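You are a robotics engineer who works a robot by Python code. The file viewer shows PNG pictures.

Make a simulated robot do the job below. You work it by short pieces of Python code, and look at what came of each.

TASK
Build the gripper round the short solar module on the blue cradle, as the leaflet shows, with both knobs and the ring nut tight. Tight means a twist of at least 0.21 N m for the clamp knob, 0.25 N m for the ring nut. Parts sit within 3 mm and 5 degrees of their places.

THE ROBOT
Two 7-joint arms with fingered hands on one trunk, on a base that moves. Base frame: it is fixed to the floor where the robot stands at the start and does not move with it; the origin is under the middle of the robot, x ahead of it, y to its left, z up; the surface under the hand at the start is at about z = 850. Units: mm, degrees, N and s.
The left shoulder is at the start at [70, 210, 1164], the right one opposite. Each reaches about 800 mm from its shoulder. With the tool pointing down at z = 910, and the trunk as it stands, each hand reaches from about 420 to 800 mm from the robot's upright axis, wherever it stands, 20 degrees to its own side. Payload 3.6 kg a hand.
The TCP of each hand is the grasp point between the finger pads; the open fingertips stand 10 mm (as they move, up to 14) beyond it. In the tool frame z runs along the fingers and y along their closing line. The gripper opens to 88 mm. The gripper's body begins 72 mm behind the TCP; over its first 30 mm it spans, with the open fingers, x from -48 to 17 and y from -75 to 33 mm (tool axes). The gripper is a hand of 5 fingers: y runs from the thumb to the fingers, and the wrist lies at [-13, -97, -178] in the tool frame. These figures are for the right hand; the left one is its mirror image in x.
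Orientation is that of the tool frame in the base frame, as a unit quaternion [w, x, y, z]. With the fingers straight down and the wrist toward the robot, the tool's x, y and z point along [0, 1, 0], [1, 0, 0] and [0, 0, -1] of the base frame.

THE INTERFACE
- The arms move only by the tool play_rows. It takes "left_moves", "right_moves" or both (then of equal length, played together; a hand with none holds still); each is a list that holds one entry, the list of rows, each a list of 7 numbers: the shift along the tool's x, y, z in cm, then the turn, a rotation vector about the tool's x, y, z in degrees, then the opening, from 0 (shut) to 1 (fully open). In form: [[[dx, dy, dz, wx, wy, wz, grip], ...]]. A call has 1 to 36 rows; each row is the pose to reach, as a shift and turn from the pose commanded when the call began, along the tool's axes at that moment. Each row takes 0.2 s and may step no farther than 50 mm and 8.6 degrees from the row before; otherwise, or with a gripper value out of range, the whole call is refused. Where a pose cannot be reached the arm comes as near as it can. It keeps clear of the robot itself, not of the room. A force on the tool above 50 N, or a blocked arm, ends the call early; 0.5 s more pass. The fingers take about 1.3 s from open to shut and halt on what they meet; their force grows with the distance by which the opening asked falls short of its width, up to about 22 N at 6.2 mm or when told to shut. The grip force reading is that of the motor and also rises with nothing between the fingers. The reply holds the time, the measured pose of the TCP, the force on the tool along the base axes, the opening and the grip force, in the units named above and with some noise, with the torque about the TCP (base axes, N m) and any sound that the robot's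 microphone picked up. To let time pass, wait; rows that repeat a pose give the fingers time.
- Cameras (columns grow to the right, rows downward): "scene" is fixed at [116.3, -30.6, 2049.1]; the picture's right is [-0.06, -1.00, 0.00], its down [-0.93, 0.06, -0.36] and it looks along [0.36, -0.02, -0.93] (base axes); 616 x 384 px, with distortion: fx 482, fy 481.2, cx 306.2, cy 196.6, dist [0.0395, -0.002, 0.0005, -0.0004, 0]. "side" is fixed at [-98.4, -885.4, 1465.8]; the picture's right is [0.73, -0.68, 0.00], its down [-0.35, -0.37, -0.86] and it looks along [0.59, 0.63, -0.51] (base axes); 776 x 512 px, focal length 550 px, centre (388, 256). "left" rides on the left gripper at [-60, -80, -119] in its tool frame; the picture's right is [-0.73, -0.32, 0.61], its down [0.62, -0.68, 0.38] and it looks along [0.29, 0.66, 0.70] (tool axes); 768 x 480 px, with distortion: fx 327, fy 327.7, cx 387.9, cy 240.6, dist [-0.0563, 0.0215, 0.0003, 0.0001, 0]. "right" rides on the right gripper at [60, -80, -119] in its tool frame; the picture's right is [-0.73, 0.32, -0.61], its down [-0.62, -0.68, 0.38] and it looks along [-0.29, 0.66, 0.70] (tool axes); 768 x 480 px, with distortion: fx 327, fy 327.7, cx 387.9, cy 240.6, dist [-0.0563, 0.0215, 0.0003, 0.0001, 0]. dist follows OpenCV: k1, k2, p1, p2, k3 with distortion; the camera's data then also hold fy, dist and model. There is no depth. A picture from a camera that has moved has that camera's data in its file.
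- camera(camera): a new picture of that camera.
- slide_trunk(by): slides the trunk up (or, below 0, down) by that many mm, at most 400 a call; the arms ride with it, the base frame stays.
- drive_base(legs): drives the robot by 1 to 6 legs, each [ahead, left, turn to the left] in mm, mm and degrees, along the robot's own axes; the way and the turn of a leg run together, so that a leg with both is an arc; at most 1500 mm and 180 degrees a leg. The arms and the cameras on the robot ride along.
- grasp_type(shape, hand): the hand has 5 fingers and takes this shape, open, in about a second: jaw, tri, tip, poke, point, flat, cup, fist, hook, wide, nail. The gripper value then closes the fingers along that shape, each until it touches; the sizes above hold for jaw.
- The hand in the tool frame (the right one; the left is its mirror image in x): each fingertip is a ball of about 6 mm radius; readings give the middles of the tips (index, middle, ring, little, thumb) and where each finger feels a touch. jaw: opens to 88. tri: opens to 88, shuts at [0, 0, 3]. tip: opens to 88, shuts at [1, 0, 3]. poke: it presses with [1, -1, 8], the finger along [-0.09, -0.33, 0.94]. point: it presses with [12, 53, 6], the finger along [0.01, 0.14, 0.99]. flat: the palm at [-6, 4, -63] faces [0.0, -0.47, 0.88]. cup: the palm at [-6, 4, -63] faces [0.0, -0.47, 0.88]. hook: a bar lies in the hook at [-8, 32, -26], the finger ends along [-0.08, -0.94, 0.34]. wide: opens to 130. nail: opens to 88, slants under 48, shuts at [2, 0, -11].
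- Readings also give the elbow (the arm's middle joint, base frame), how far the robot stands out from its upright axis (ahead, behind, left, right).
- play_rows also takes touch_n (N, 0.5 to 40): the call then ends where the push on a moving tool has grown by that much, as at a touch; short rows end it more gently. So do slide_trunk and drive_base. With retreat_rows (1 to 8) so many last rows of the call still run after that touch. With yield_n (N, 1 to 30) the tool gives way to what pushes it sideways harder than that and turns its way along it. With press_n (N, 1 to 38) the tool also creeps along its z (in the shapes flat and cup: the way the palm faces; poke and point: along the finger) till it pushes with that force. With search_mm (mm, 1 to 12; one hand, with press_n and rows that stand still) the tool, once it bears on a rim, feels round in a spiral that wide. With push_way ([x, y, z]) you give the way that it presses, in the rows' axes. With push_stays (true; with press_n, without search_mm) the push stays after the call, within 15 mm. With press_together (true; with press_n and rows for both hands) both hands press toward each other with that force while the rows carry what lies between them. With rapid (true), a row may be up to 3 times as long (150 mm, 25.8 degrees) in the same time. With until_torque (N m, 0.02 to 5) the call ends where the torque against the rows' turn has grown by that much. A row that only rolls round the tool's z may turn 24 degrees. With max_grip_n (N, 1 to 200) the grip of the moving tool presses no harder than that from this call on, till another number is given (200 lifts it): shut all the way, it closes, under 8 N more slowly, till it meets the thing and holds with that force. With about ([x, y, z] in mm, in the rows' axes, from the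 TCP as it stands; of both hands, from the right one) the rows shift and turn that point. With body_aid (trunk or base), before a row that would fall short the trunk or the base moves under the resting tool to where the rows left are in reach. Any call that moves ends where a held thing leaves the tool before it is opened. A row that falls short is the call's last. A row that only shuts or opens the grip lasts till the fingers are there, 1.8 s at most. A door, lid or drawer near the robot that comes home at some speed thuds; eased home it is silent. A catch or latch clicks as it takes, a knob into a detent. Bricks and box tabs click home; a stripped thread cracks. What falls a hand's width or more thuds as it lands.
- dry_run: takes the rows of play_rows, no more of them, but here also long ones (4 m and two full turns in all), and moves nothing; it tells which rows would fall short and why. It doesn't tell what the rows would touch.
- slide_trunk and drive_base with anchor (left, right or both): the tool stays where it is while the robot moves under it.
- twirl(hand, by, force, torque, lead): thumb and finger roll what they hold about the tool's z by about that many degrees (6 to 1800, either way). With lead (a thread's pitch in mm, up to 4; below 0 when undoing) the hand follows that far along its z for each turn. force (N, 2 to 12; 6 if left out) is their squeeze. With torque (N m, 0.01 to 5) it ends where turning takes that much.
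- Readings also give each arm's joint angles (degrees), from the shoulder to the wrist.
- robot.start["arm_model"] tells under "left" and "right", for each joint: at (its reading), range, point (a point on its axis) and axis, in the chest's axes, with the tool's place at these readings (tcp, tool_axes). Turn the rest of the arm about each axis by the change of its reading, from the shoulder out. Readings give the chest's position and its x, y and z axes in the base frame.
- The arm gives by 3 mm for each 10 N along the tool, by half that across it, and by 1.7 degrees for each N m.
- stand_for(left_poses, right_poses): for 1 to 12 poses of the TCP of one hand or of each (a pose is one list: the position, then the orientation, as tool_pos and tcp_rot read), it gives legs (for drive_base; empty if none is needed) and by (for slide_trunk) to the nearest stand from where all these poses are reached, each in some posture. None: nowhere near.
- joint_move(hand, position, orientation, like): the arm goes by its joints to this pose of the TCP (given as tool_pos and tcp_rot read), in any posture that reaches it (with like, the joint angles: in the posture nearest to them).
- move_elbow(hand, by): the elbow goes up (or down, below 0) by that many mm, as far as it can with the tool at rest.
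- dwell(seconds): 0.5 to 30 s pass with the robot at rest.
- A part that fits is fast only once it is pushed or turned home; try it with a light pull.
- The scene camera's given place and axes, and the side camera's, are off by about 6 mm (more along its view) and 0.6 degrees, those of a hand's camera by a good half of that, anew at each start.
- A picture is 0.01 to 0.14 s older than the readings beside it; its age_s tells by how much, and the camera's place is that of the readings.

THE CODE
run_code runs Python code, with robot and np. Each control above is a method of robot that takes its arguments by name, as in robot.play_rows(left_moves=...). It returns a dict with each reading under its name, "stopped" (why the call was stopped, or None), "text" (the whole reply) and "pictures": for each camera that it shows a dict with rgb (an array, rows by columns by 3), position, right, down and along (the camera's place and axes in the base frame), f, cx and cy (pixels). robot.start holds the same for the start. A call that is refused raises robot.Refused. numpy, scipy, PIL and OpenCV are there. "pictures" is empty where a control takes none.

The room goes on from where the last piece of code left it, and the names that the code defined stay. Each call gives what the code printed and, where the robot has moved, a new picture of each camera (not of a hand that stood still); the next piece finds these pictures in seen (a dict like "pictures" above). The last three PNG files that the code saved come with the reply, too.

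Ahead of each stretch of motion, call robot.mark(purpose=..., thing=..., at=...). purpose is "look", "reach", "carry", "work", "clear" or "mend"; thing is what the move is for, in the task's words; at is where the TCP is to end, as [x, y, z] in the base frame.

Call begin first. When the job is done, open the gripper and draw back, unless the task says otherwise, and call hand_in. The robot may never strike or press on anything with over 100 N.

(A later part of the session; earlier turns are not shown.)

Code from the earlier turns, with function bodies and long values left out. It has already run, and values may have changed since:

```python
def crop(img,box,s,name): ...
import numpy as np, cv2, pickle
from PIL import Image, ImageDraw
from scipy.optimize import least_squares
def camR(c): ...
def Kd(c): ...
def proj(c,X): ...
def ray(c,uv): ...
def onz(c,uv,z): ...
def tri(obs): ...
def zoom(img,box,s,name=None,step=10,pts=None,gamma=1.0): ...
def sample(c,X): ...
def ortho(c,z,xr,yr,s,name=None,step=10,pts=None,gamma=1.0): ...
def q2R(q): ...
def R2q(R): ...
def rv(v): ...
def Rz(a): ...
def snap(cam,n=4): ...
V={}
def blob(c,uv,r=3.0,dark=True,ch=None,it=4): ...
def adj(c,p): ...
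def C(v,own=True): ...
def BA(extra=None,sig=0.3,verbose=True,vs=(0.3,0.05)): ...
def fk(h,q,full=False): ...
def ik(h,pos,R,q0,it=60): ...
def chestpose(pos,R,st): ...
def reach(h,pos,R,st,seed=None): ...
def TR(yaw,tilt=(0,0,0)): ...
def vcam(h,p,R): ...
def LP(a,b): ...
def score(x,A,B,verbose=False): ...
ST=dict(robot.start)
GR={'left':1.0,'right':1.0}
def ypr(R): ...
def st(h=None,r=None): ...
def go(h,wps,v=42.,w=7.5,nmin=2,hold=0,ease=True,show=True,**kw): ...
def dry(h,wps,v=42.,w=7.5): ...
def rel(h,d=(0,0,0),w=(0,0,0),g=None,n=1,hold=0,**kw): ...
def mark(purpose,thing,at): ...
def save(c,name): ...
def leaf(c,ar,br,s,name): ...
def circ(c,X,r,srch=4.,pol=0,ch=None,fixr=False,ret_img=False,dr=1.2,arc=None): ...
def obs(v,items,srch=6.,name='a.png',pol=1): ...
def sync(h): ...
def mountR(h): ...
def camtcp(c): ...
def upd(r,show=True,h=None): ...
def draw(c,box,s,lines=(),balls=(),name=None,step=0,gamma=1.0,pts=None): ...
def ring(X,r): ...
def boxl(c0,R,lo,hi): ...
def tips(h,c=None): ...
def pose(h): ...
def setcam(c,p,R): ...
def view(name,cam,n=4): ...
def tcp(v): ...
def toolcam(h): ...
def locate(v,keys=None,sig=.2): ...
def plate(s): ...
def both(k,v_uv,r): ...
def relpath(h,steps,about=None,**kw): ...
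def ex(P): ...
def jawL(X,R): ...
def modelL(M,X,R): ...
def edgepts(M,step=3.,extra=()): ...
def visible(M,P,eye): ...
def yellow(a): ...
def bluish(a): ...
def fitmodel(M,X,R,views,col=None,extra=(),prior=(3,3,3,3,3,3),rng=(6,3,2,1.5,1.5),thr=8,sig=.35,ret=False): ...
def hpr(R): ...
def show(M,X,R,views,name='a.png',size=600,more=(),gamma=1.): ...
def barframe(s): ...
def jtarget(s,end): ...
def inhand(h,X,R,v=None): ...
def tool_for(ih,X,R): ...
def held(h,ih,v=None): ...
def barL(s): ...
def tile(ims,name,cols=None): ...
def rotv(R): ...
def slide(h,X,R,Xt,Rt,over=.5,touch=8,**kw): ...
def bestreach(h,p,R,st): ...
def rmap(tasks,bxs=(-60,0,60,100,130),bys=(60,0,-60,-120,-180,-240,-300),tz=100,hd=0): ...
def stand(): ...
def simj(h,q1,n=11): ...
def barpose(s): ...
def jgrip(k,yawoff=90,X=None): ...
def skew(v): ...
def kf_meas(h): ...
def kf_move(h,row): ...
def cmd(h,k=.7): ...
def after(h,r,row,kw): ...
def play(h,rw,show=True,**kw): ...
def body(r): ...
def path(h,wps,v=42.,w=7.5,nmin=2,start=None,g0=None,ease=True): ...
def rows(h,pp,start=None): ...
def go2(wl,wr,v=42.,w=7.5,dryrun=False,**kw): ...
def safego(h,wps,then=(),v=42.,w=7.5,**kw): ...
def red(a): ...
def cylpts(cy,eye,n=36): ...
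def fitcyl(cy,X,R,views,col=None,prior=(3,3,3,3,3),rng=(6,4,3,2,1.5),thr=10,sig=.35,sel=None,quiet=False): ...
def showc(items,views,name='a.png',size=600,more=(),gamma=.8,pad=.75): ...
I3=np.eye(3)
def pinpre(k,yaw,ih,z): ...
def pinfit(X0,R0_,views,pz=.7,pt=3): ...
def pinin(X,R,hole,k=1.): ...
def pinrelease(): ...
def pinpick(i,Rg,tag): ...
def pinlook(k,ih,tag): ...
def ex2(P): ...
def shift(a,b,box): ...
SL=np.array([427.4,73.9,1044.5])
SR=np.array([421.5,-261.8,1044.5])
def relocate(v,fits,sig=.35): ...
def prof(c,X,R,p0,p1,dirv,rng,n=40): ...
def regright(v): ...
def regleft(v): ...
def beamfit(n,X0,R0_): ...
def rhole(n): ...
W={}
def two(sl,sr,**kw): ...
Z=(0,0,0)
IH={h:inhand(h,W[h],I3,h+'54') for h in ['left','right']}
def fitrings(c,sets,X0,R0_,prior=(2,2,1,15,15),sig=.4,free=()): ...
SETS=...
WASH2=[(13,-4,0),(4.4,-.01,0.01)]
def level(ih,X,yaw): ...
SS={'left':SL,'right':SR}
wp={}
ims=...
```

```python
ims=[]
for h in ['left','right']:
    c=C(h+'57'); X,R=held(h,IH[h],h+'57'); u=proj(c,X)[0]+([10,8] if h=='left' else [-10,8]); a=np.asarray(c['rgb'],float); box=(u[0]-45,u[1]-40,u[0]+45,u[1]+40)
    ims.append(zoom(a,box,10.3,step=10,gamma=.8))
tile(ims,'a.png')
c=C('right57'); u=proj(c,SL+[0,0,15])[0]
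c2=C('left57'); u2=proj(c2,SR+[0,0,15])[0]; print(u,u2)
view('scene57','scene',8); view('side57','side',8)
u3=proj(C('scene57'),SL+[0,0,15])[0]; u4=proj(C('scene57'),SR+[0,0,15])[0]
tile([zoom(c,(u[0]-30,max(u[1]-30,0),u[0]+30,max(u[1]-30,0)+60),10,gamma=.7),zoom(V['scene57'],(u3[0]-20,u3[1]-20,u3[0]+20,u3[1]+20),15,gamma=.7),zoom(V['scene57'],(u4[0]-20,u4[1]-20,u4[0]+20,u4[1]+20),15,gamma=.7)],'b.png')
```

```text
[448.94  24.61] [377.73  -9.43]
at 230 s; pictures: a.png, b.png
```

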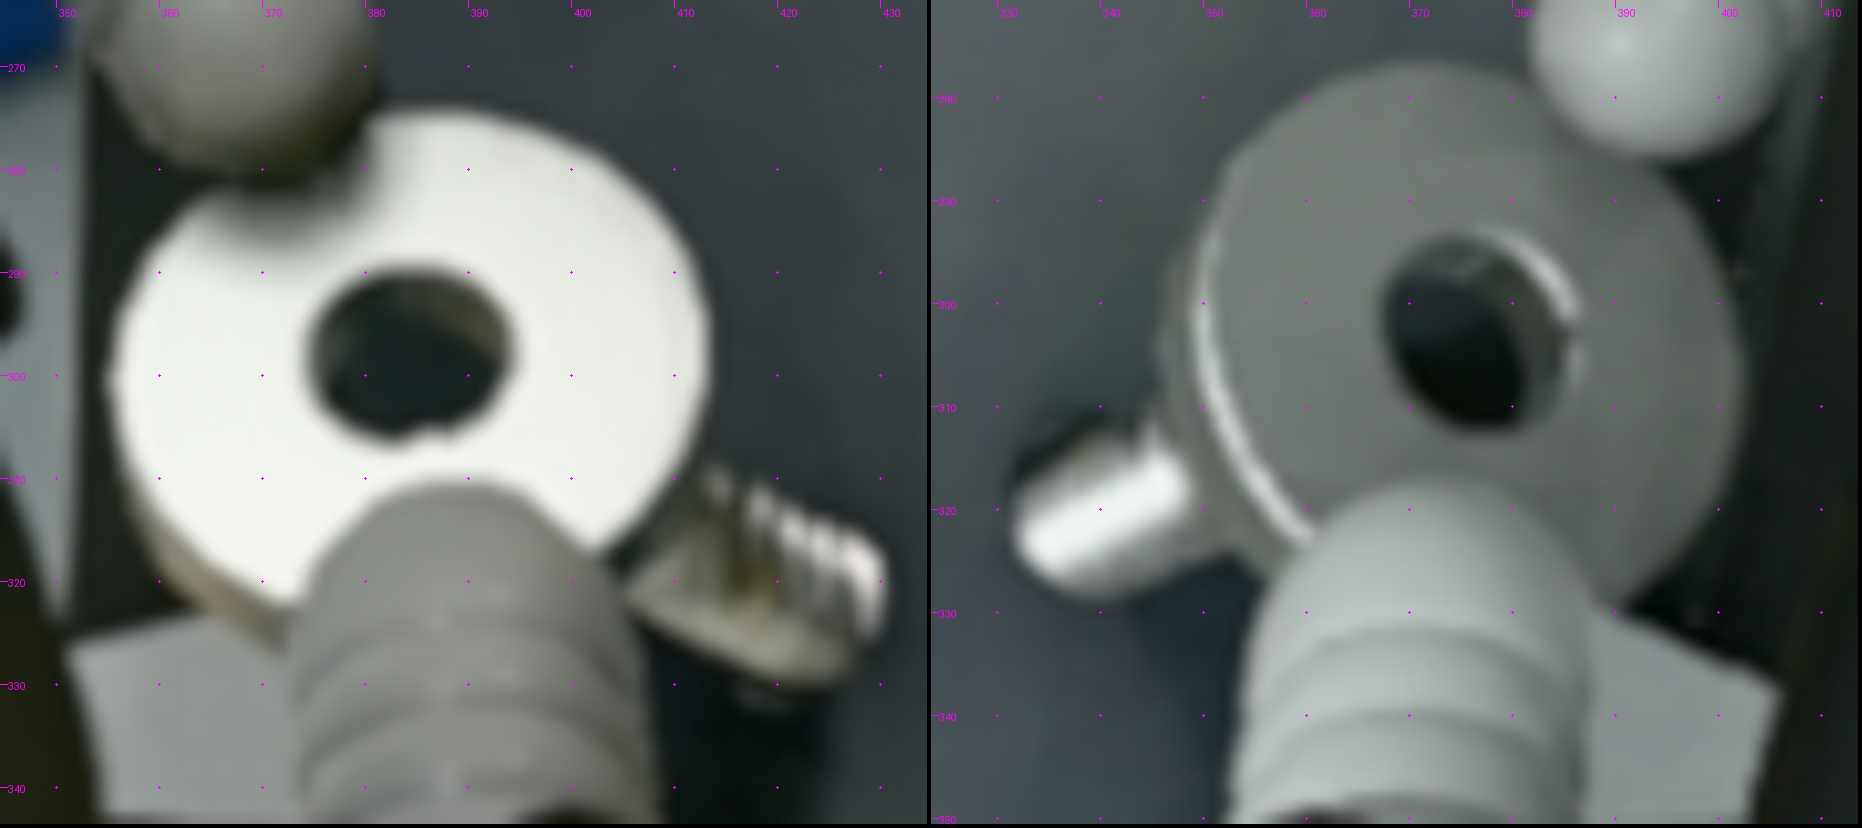

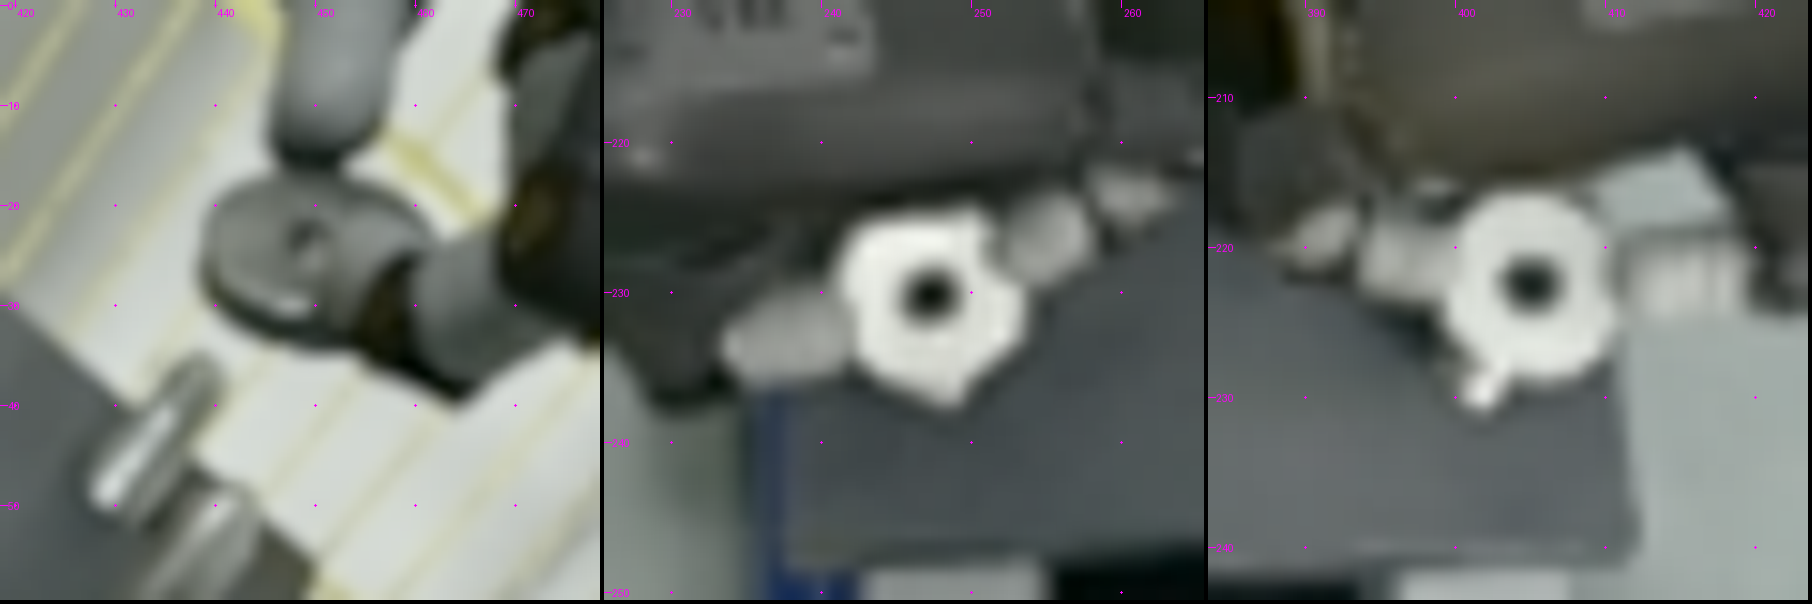

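```python
SETS={'left':[(13.0,-.1,[(381,275.3),(388,274.3),(396,275.7),(404,279.8),(410,286),(413,295),(412,304),(408,312),(402.5,317),(364,283),(358.5,289),(355.5,297),(355.8,305),(359,312.5),(365,318.8),(371.5,322)]),
 (4.4,-.1,[(374.5,298),(377,292),(384,289.2),(391,291.5),(394.3,297),(392,303),(383,306.8),(377,304)]),
 (4.4,-3.7,[(382,293.5),(388,295),(392.5,299)]),(13,-3.7,[(359.5,318.5),(365,323.5),(372,327)])],
'right':[(12.85,-.2,[(353,286),(360,279.5),(369,276.3),(377,277),(394,287),(399.5,295),(402.3,305),(401.5,315),(397,324),(390,329),(350.3,293),(349.3,301),(351,311),(355,318.5),(359.5,323)]),
 (4.4,-.3,[(367.5,302),(370,295.5),(375,293.3),(381,295.5),(385,302),(384,309),(378.5,312.7),(372,310.5)]),
 (4.4,-3.7,[(372,297.3),(378,300.5),(381,306),(380.5,311)]),(13,-3.7,[(347,296),(345.7,304),(347,313),(352,323),(356,328)])]}
ims=[]; SV={}
for h in ['left','right']:
    X,R=held(h,IH[h],h+'57'); p,Rt=tcp(h+'57')
    if h=='left': R=Rt@rv([0,40,0])@Rt.T@R; 
    if h=='left' and (Rt.T@R[:,2])[0]>0: R=Rt@rv([0,-80,0])@Rt.T@R
    X,R=fitrings(C(h+'57'),SETS[h],X,R,prior=(2,2,2,20,20),free=(1,2)); print(h,'in tool',Rt.T@(X-p),'mid',Rt.T@(X-2*R[:,2]-p),'normal in tool',Rt.T@R[:,2],'tilt',np.degrees(np.arccos(R[2,2])),np.array(ST[h+'_fingertips'])[[0,4]])
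    W[h]=X;W[h+'R']=R; IH[h]=inhand(h,X,R,h+'57')
    S_,_=fitcyl([(4,-17,0)],SS[h],I3,[h+'57'],prior=(2,2,.05,.05,.05),rng=(3,2,1.5),sel=lambda p:p[:,2]<-8); SV[h]=S_
    print('  washer mid - stud',X-2*R[:,2]-S_)
    ims+=showc([(WASH2,X,R),([(4,-17,0)],S_,I3)],[h+'57'],None,pad=.7)
ims+=showc([(WASH2,W['left'],W['leftR']),([(4,-17,0)],SL,I3)],['right57'],None,pad=.7)
tile(ims,'a.png')
```

```text
rings [ 426.85   72.59 1063.95] normal [-0.46 -0.2   0.86] dr 0.0829881346434063 sd [0.5  0.38 0.78 1.4  0.97 0.09] rms px 0.4807304323547217
left in tool [-1.9  -1.57 -5.89] mid [-0.77 -1.65 -4.24] normal in tool [-0.57  0.04 -0.82] tilt 30.299582442546747 [[ -2.   14.6 -10. ]
 [ -0.8 -16.9 -10.7]]
cyl [ 426.69   74.48 1044.5 ] tilt [-0.  0.] sd [0.15 0.14 0.05 0.05 0.05] [(32, 0.3)]
  washer mid - stud [ 1.08 -1.48 17.73]
rings [ 421.07 -263.18 1070.56] normal [-0.11  0.05  0.99] dr -0.1427256109757602 sd [0.32 0.37 0.73 1.1  1.21 0.08] rms px 0.4590813960515413
right in tool [ 4.15 -4.01 -7.6 ] mid [ 3.73 -3.97 -5.65] normal in tool [ 0.21 -0.02 -0.98] tilt 6.984274327205234 [[  2.4  13.4 -11.1]
 [  3.  -18.4 -11.4]]
cyl [ 422.03 -261.67 1044.5 ] tilt [0. 0.] sd [0.15 0.15 0.05 0.05 0.05] [(31, 0.43)]
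  washer mid - stud [-0.73 -1.61 24.07]
at 230 s; pictures: a.png
```

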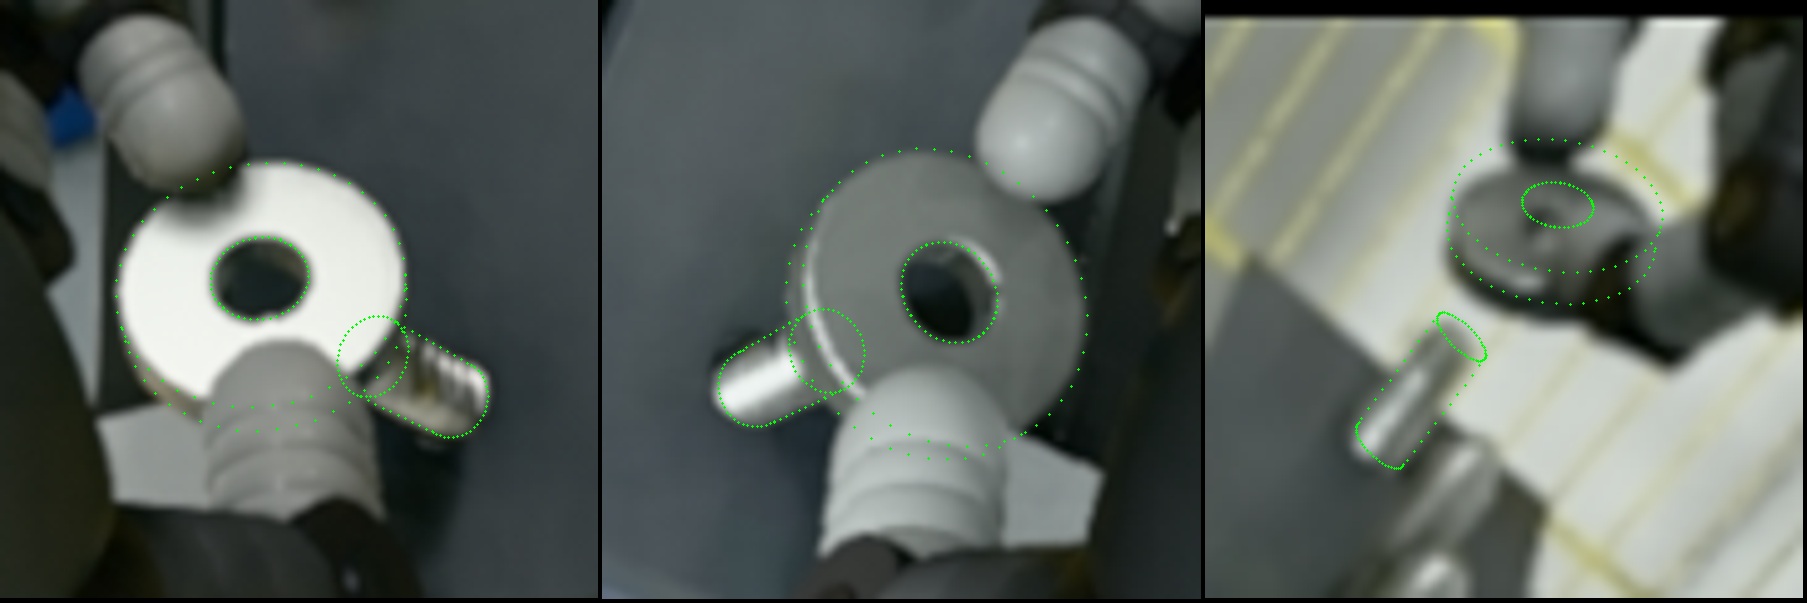

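```python
def steps_about(h,mid,d,w,fr,fw=None,fxy=None):
    p,R=pose(h); out=[]
    for i,f in enumerate(fr):
        ww=np.array(w)*(fw[i] if fw else f); g=fxy[i] if fxy else f
        out.append((np.array(d)*[g,g,f]+(rv(ww)-I3)@(p-mid),ww))
    return out
def levelrot(n):
    ax=np.cross(n,[0,0,1.]); s_=np.linalg.norm(ax); return np.degrees(np.arcsin(s_))*ax/(s_+1e-12)
S={}
for h,k,z in(('left',.8,1049.5),('right',1.15,1048.8)):
    mid=W[h]-2*W[h+'R'][:,2]; d=np.r_[(SV[h]-mid)[:2],z-mid[2]]; w=levelrot(W[h+'R'][:,2])*k
    S[h]=steps_about(h,mid,d,w,[.15,.45,.75,.93,1.],[.2,.5,.8,1,1.],[.3,.7,1,1,1]); print(h,d,w)
def tworows(sl,sr):
    out={}
    for h,S_ in(('left',sl),('right',sr)):
        p,R=pose(h); out[h+'_moves']=[[[float(a) for a in np.r_[R.T@np.array(s[0],float)/10,R.T@np.array(s[1],float),s[2] if len(s)>2 else GR[h]]] for s in S_]]
    return out
t=robot.dry_run(**tworows(S['left'],S['right']))['text']; print(t)
assert 'every row is in reach' in t
mark('carry','washers',pose('right')[0]+S['right'][-1][0])
r=two(S['left'],S['right'],touch_n=3)
ims=[]
for h in ['left','right']:
    view(h+'58',h,8); X,R=held(h,IH[h],h+'58'); print(h,X,hpr(R))
    c=C(h+'58'); u=proj(c,X)[0]+([8,6] if h=='left' else [-8,6]); box=(u[0]-45,u[1]-40,u[0]+45,u[1]+40)
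    ims.append(zoom(c,box,10.3,step=10,gamma=.8))
tile(ims,'a.png')
```

```text
left [ -1.08   1.48 -12.73] [-9.83 22.16  0.  ]
right [  0.73   1.61 -19.77] [ 3.23  7.35 -0.  ]
every row is in reach
left fingertips at the last pose, as now bent (base frame): [[433.0, 61.0, 1055.0], [451.0, 86.0, 1084.0], [465.0, 93.0, 1082.0], [475.0, 98.0, 1081.0], [423.0, 90.0, 1055.0]]
right fingertips at the last pose, as now bent (base frame): [[426.0, -244.0, 1053.0], [442.0, -262.0, 1087.0], [456.0, -266.0, 1090.0], [466.0, -269.0, 1092.0], [421.0, -275.0, 1054.0]]
t=231.5 stopped=None base=[60.6, -162.7, -0.2] chest z=1201.4
  left [ 425.24   72.72 1044.81] ypr [-69.99  -1.76 -28.43] F [-0.1, -0.1, 0.4] T [0.0, -0.03, -0.02] w 18.0 g 4.6 q [ 73.  78. -72. 113. 131. -75. -31.]
  right [ 423.04 -258.81 1043.16] ypr [80.23  1.06 13.34] F [0.8, -0.4, 2.1] T [-0.01, 0.03, 0.03] w 18.5 g 5.0 q [ 106.   56. -106.  125.  120.  -52.  -19.]
   * left_touch [[1.9, 12.2, -4.8], None, None, None, [1.6, -12.8, -4.6]]
   * right_touch [[-0.1, 11.4, -5.0], None, None, None, [-0.6, -13.7, -5.0]]
   * left joints allow a turn about the tool's z of [20.0, -70.0]
   * right joints allow a turn about the tool's z of [180.0, -70.0]
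  track err left [-0.82 -0.2  -1.38  0.2   0.09  0.01]
  track err right [-1.49 -0.78  0.83  0.08  0.11 -0.06]
left [ 425.69   74.76 1050.84] [-75.83   2.69  -5.43]
right [ 420.14 -262.23 1051.59] [79.96  0.48  1.03]
at 231 s; pictures: scene, right, left, side, a.png
```

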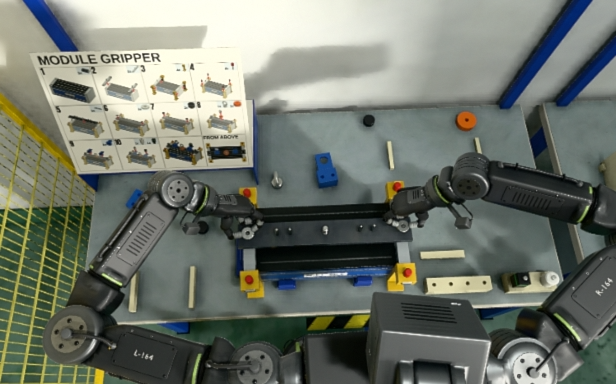

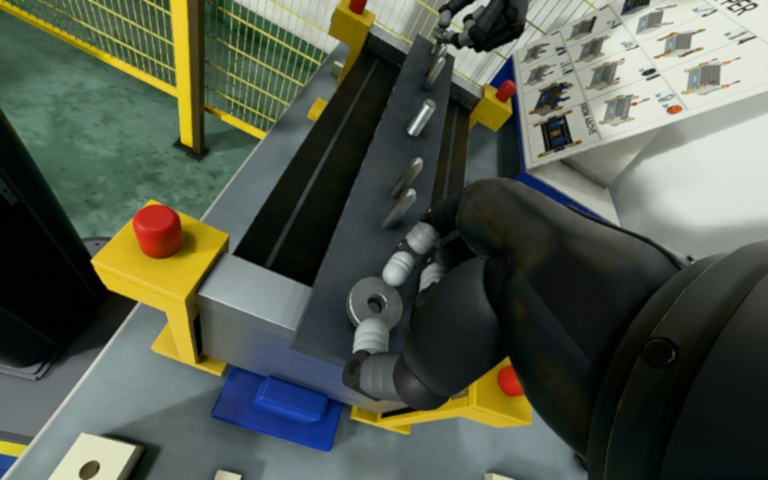

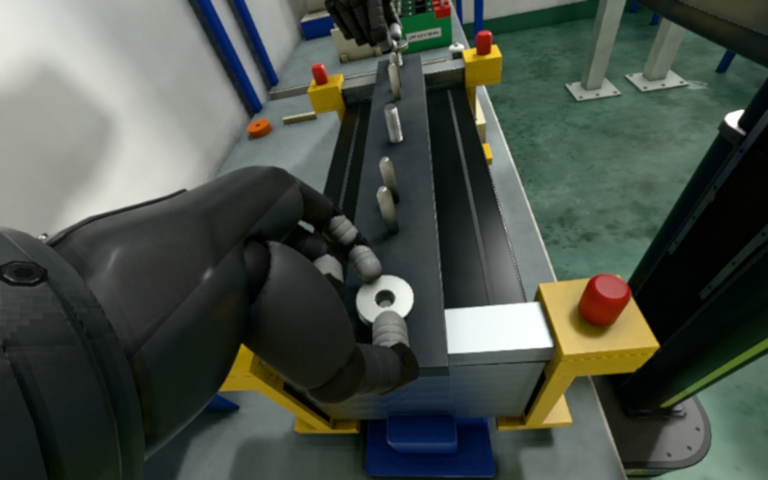

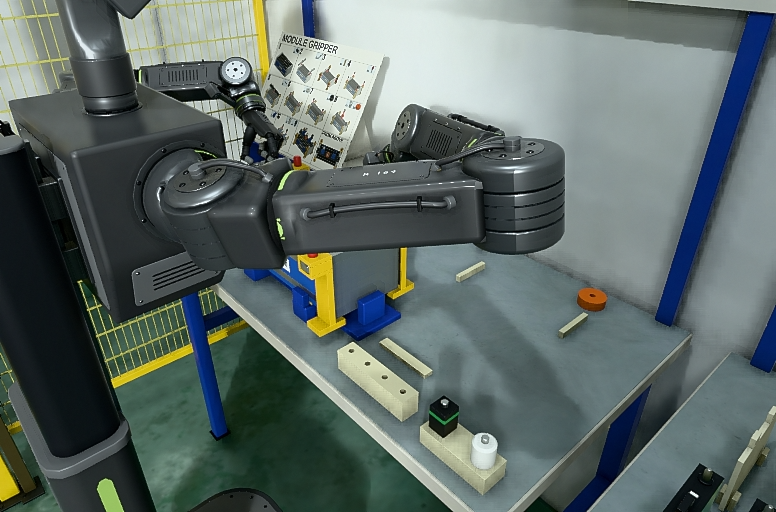

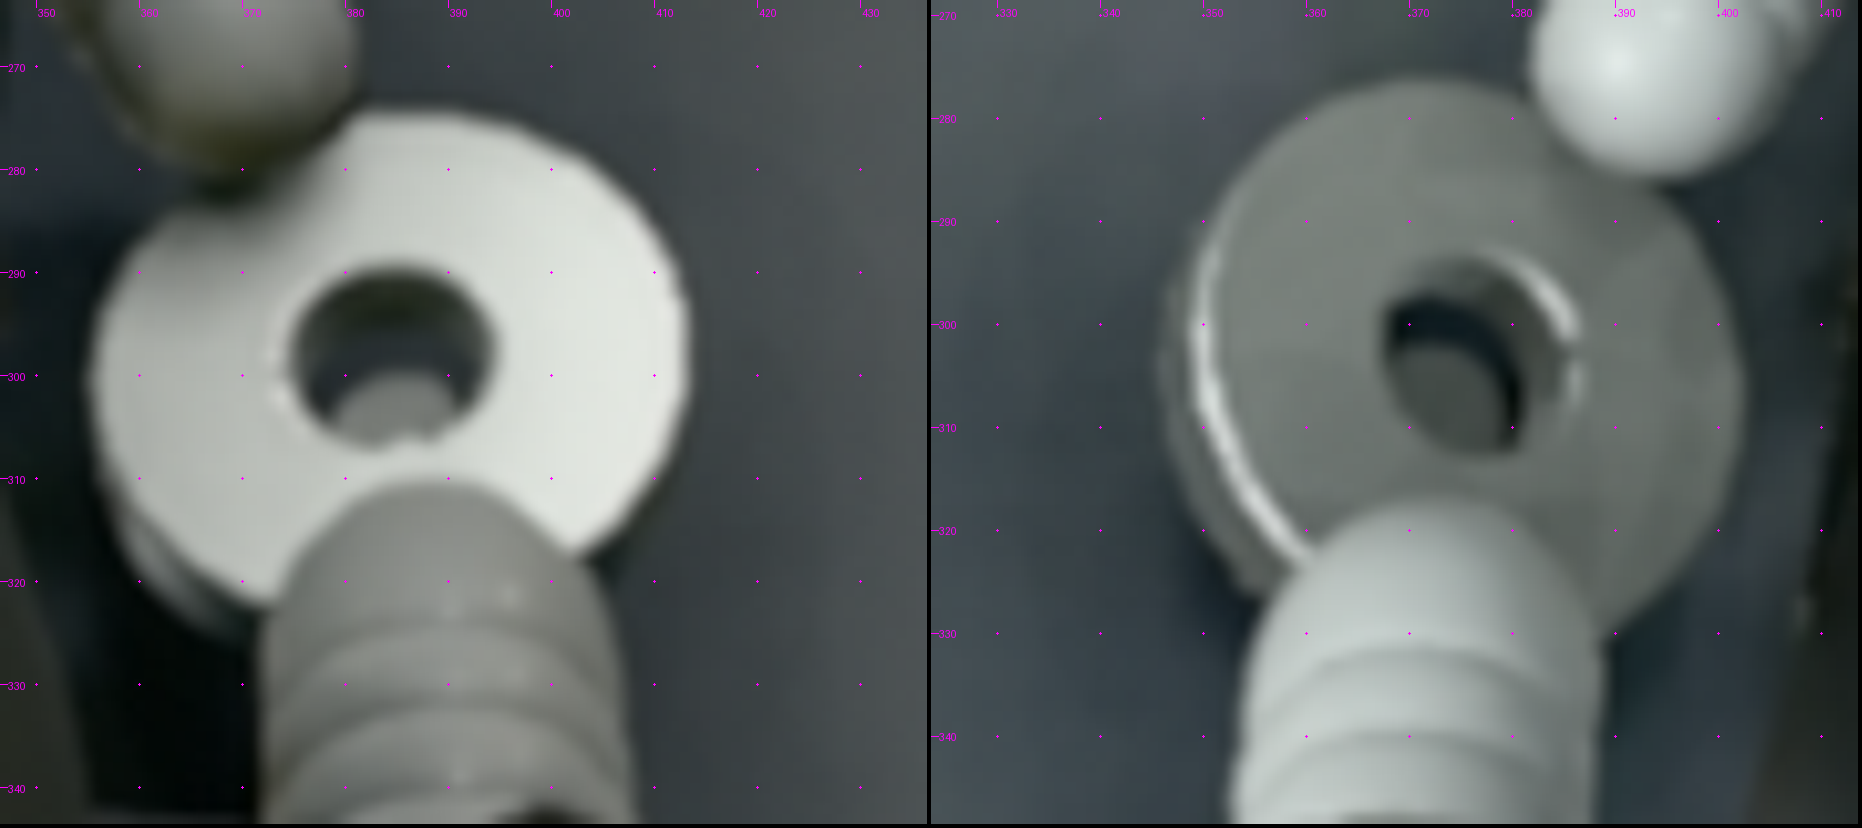

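```python
TOP={'left':[(379,304),(381,301),(385.5,299.6),(389.5,301),(390.7,304)],'right':[(369,302.8),(372.5,301.8),(376.5,303.5),(379,307.5),(379,311)]}
ims=[]
for h,o in(('left','right'),('right','left')):
    X,R=held(h,IH[h],h+'58'); W[h]=X;W[h+'R']=R
    S_,_=fitrings(C(h+'58'),[(3.2,0,TOP[h])],SS[h],I3,prior=(3,3,.02,.02,.02)); SV[h]=S_
    print(h,'bottom of hole - stud',X-4*R[:,2]-S_, 'view dir',(X-C(h+'58')['position']))
    ims+=showc([(WASH2,X,R),([(3.2,-.01,0),(4,-17,-.8)],S_,I3)],[h+'58'],None,pad=.6)
    c=C(o+'58'); u=proj(c,SS[h])[0]; print(u)
    ims.append(zoom(c,(u[0]-22,u[1]-22,u[0]+22,u[1]+22),13.6,gamma=.6,step=5))
    ims+=showc([([(13,-4,0)],X,R),([(3.2,-.01,0),(4,-17,-.8)],S_,I3)],[o+'58'],None,pad=.6,gamma=.6)
tile(ims,'a.png',3)
```

```text
rings [ 426.71   75.14 1044.5 ] normal [0. 0. 1.] dr 0.0 sd [0.19 0.15 0.02 0.02 0.02 0.5 ] rms px 0.26049503960811166
left bottom of hole - stud [-0.64 -0.2   2.37] view dir [  26.9   -76.96 -122.15]
[442.37  38.19]
rings [ 421.26 -261.79 1044.5 ] normal [ 0. -0.  1.] dr 0.0 sd [0.13 0.13 0.02 0.02 0.02 0.5 ] rms px 0.05831907567895966
right bottom of hole - stud [-1.19 -0.4   3.09] view dir [  40.08   65.91 -124.42]
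[396.44  47.47]
at 231 s; pictures: a.png
```

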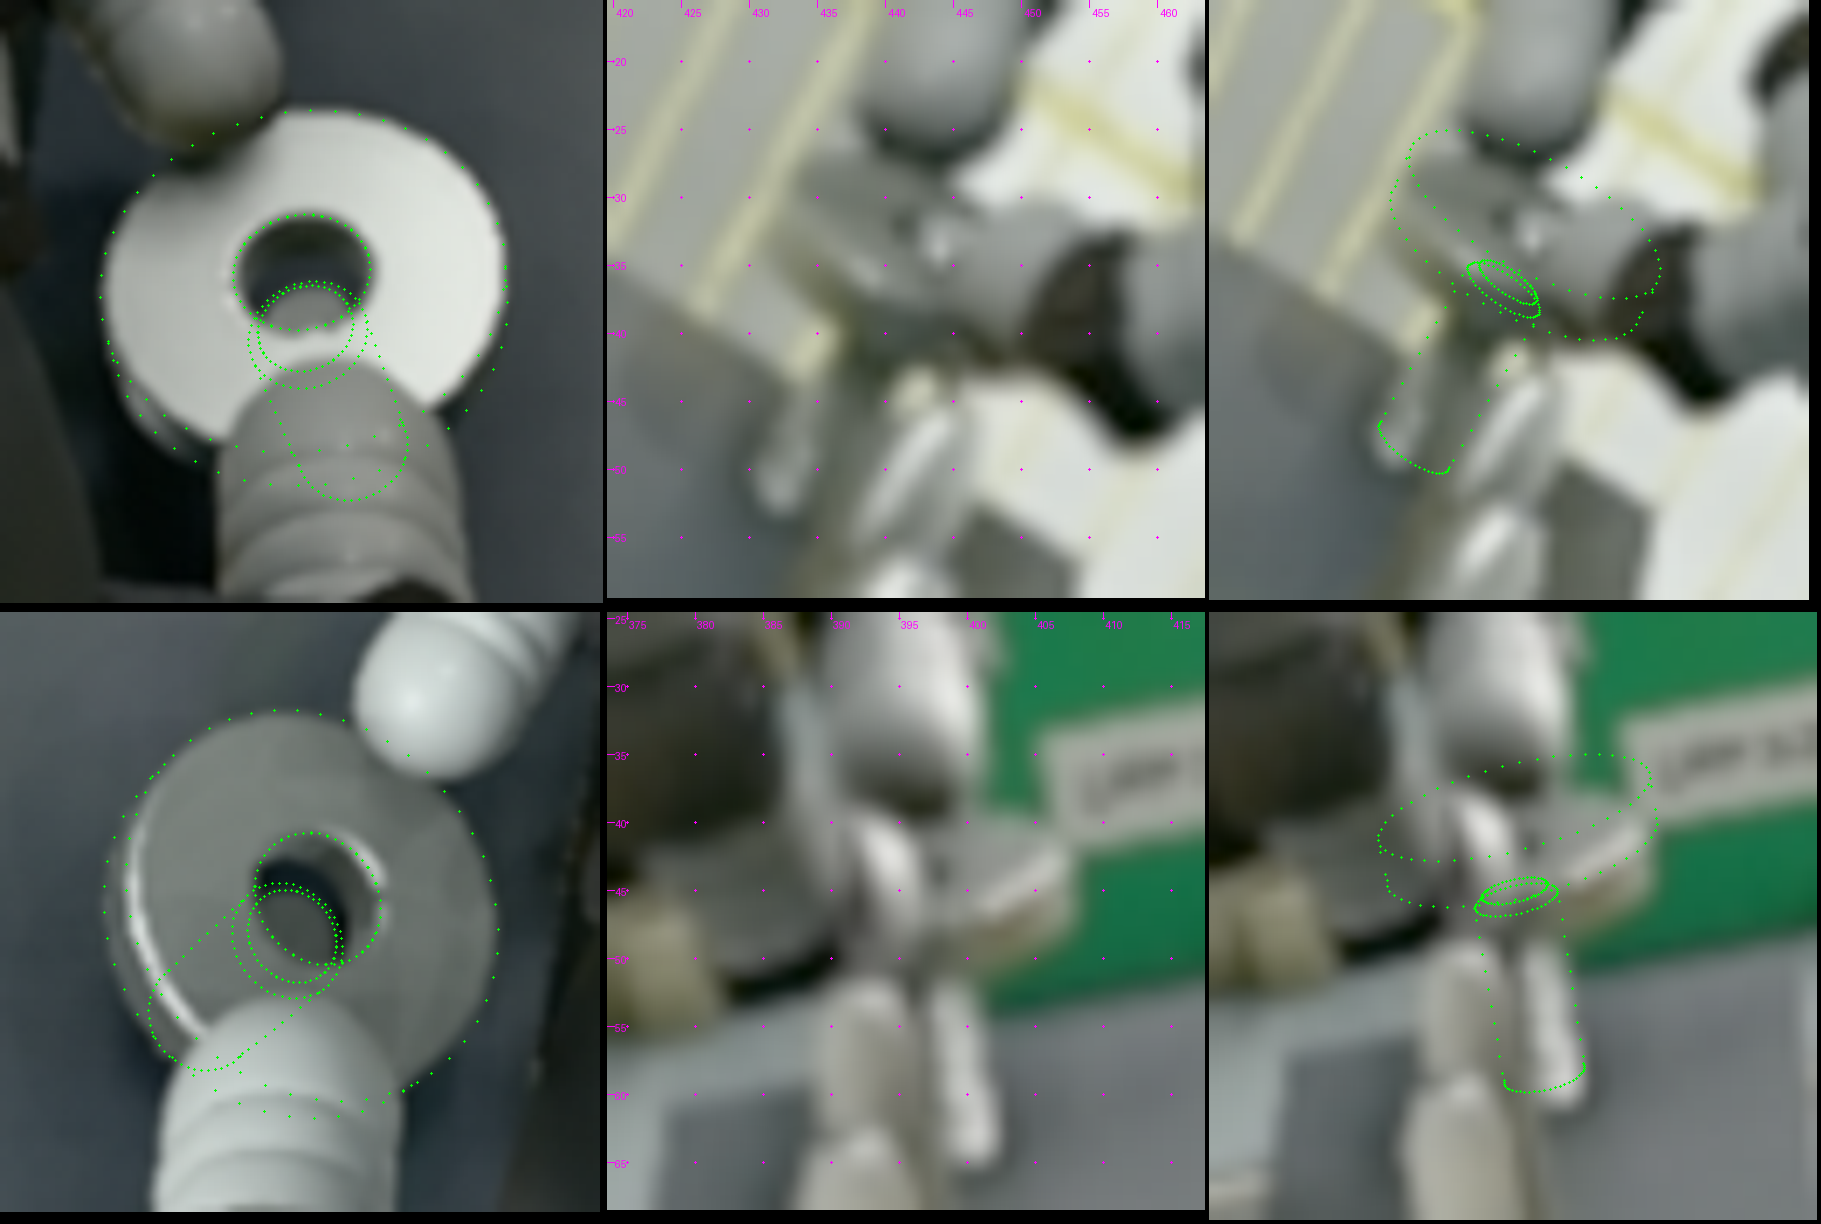

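```python
sl=[((.45,.7,z),Z) for z in(0,-1,-2.5,-4,-6,-8)]
sr=[((.25,-.9,z),Z) for z in(.5,0,-1.5,-3,-5,-7)]
mark('carry','washers',pose('right')[0]+sr[-1][0])
r=two(sl,sr,touch_n=3)
ims=[]
for h in ['left','right']:
    view(h+'59',h,6); X,R=held(h,IH[h],h+'59'); print(h,X,hpr(R))
    c=C(h+'59'); u=proj(c,X)[0]+([8,6] if h=='left' else [-8,6]); box=(u[0]-45,u[1]-40,u[0]+45,u[1]+40)
    ims.append(zoom(c,box,10.3,step=10,gamma=.8))
tile(ims,'a.png')
```

```text
t=233.1 stopped=stopped in row 6 (left hand): the held thing left the tool; the commanded pose is now the measured one base=[60.6, -162.7, -0.2] chest z=1201.4
  left [ 426.93   74.06 1040.71] ypr [-69.99  -1.7  -28.38] F [-0.4, -0.6, 0.2] T [0.03, 0.0, 0.01] w 6.4 g 0.2 q [ 72.  78. -72. 112. 131. -75. -32.]
  right [ 424.2  -258.61 1039.39] ypr [80.2   1.1  13.41] F [-0.8, 0.7, 0.3] T [-0.02, 0.02, -0.01] w 18.5 g 5.1 q [ 106.   56. -106.  125.  119.  -52.  -19.]
   * right_touch [[0.4, 10.8, -4.5], None, None, None, [0.2, -14.0, -4.3]]
   * left joints allow a turn about the tool's z of [20.0, -70.0]
   * right joints allow a turn about the tool's z of [180.0, -70.0]
   * stopped in row 6 (left hand) the held thing left the tool; the commanded pose is now the measured one
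left [ 427.38   76.09 1046.74] [-75.85   2.76  -5.46]
right [ 421.31 -262.03 1047.83] [79.94  0.45  1.11]
at 233 s; pictures: scene, right, left, side, a.png
```

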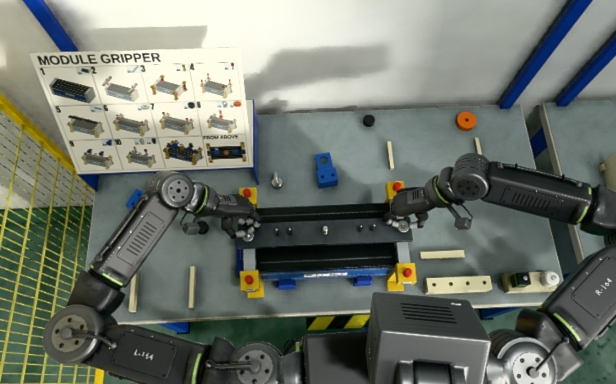

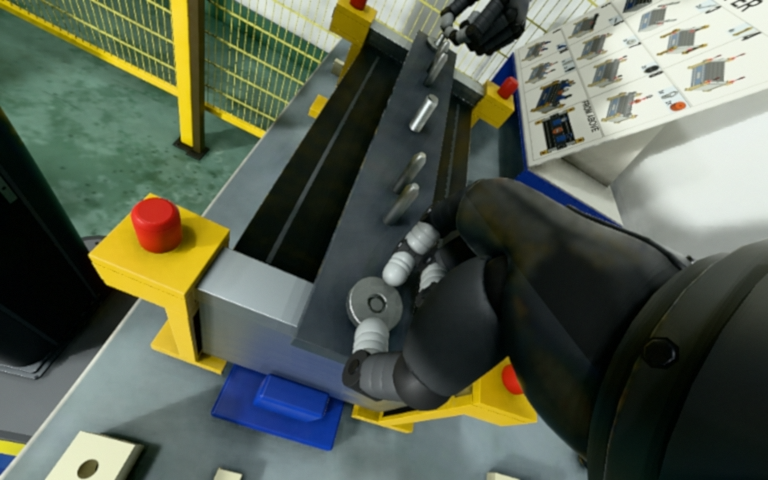

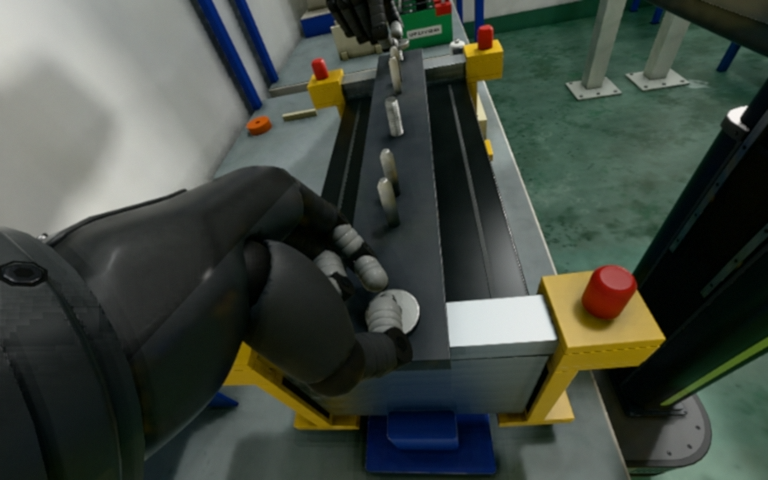

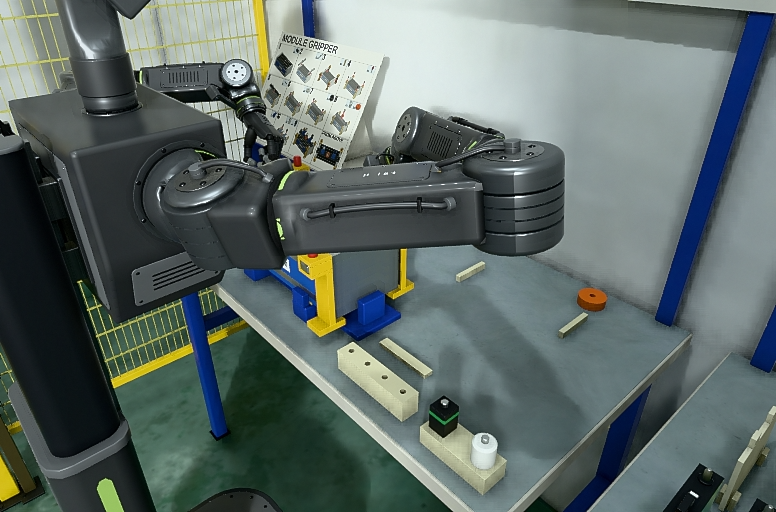

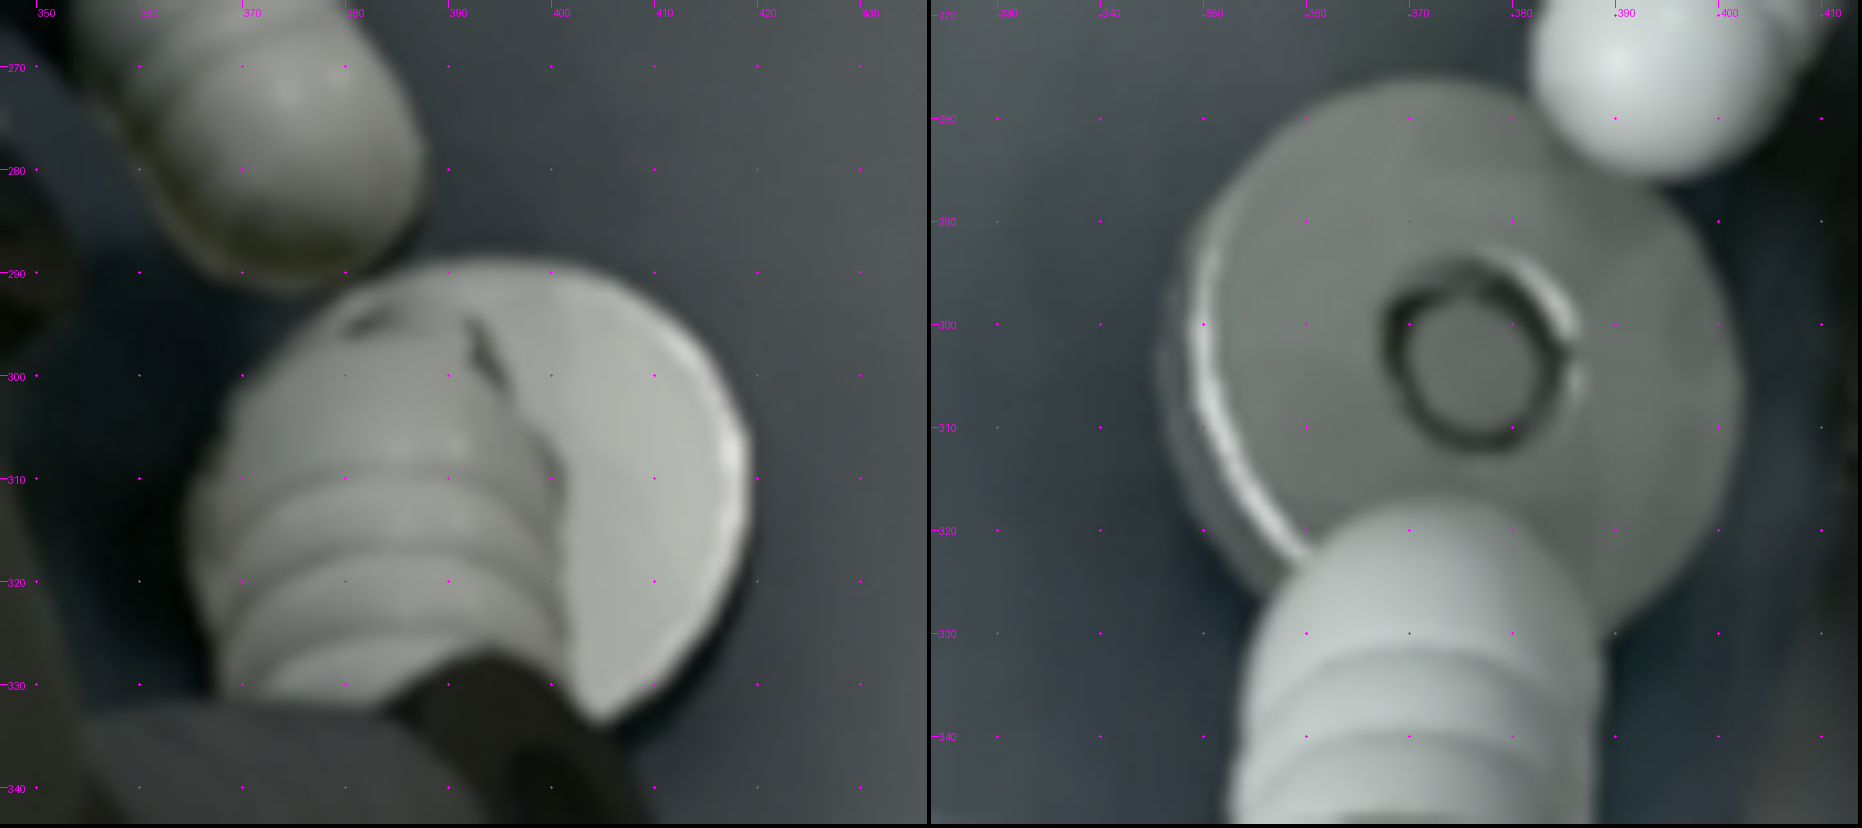

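```python
it=[([(13,-4,0)],np.r_[SV['left'][:2],1031.6],I3),([(4,-13,0)],SV['left'],I3)]
view('scene59','scene',6)
tile(showc(it,['left59','right59','scene59'],None,pad=.8,gamma=.7),'a.png'); print(tips('left')[[0,4]])
```

```text
[[ 431.64   68.03 1051.49]
 [ 426.27   86.39 1050.55]]
at 233 s; pictures: a.png
```

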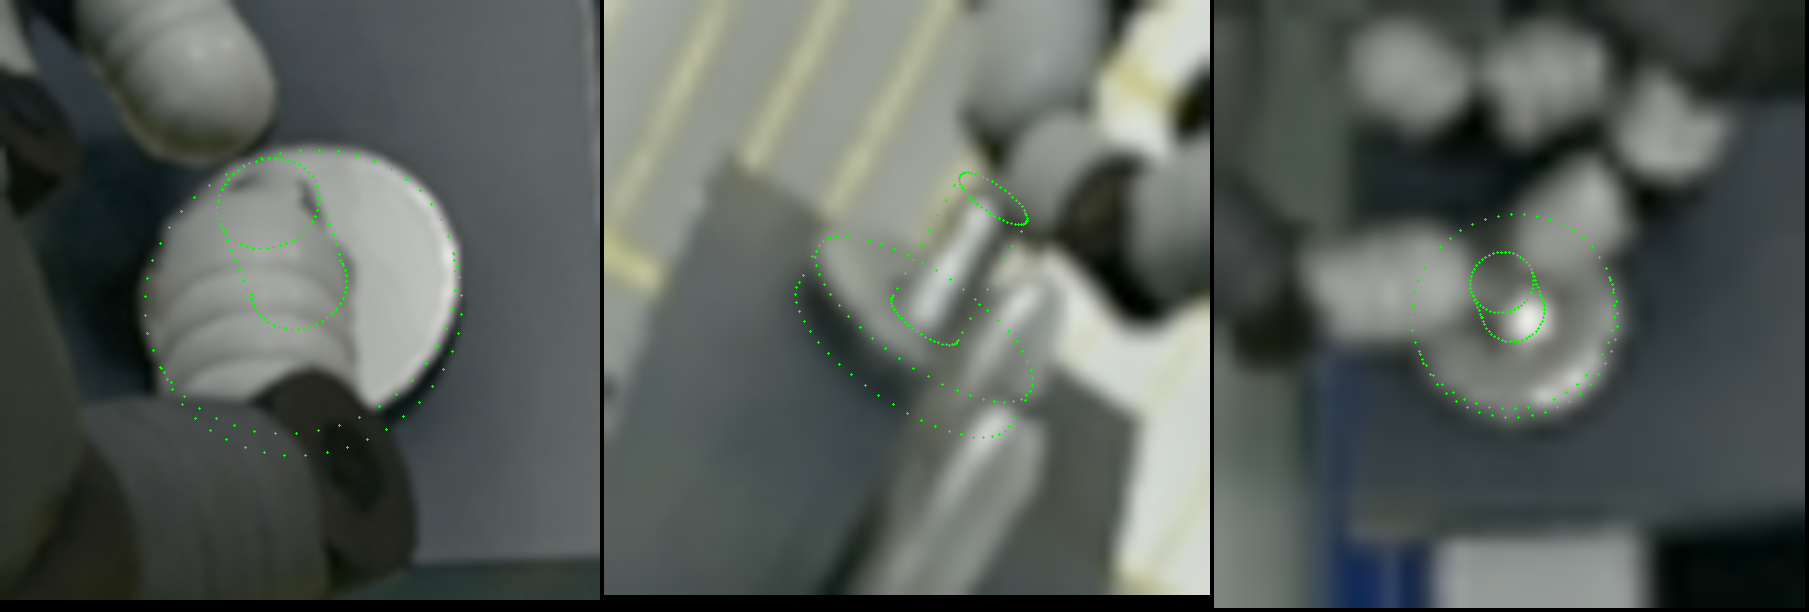

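```python
KN={'left':np.array([517,222,872.]),'right':np.array([783,-248,872.])}
ims=[]
for h in KN:
    L=[]
    for v in V:
        try: c=C(v)
        except Exception as e: continue
        d=(KN[h]-c['position']); 
        if d@c['along']<50: continue
        u=proj(c,KN[h])[0]; Hh,Ww=c['rgb'].shape[:2]
        if d@c['along']/np.linalg.norm(d)>.6 and 15<u[0]<Ww-15 and 15<u[1]<Hh-15: L.append((round(np.linalg.norm(d)/c['f'],2),v,np.round(u),round(np.degrees(np.arcsin(-d[2]/np.linalg.norm(d))))))
    L.sort(key=lambda a:a[0]); print(h,L[:14])
    for k,v,u,e in L[:8]:
        m=32/k; ims.append(zoom(V[v],(u[0]-m,u[1]-m,u[0]+m,u[1]+m),230/m,step=0,gamma=.5)); ImageDraw.Draw(ims[-1]).text((4,4),v,fill=(255,0,0))
tile(ims,'a.png',4)
```

```text
left [(np.float64(0.76), 'left4', array([413.,  93.]), 31), (np.float64(0.76), 'left5', array([414.,  92.]), 31), (np.float64(0.89), 'left3', array([468., 152.]), 44), (np.float64(0.92), 'left9', array([386.,  66.]), 26), (np.float64(0.97), 'left41', array([462., 358.]), 64), (np.float64(0.97), 'left44', array([462., 358.]), 64), (np.float64(0.97), 'left45', array([463., 358.]), 64), (np.float64(0.97), 'left46', array([462., 358.]), 64), (np.float64(0.97), 'left47', array([462., 358.]), 64), (np.float64(0.97), 'left48', array([462., 358.]), 64), (np.float64(0.99), 'left8', array([419., 105.]), 33), (np.float64(1.04), 'right20', array([307., 183.]), 49), (np.float64(1.06), 'right21', array([349., 224.]), 49), (np.float64(1.16), 'left14', array([529., 302.]), 69)]
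right [(np.float64(0.56), 'right55', array([49., 48.]), 45), (np.float64(0.56), 'right56', array([49., 48.]), 45), (np.float64(0.59), 'right50', array([50., 79.]), 48), (np.float64(0.59), 'right51', array([50., 79.]), 48), (np.float64(0.82), 'right41', array([187.,  41.]), 39), (np.float64(0.91), 'right18', array([396., 377.]), 50), (np.float64(0.91), 'right19', array([396., 378.]), 50), (np.float64(1.05), 'right17', array([366., 389.]), 56), (np.float64(1.23), 'right15', array([366., 410.]), 35), (np.float64(1.24), 'right49', array([306., 194.]), 50), (np.float64(1.34), 'right4', array([384., 124.]), 32), (np.float64(1.34), 'right5', array([384., 125.]), 32), (np.float64(1.36), 'right16', array([404., 435.]), 31), (np.float64(1.37), 'right40', array([316., 176.]), 46)]
at 233 s; pictures: a.png
```

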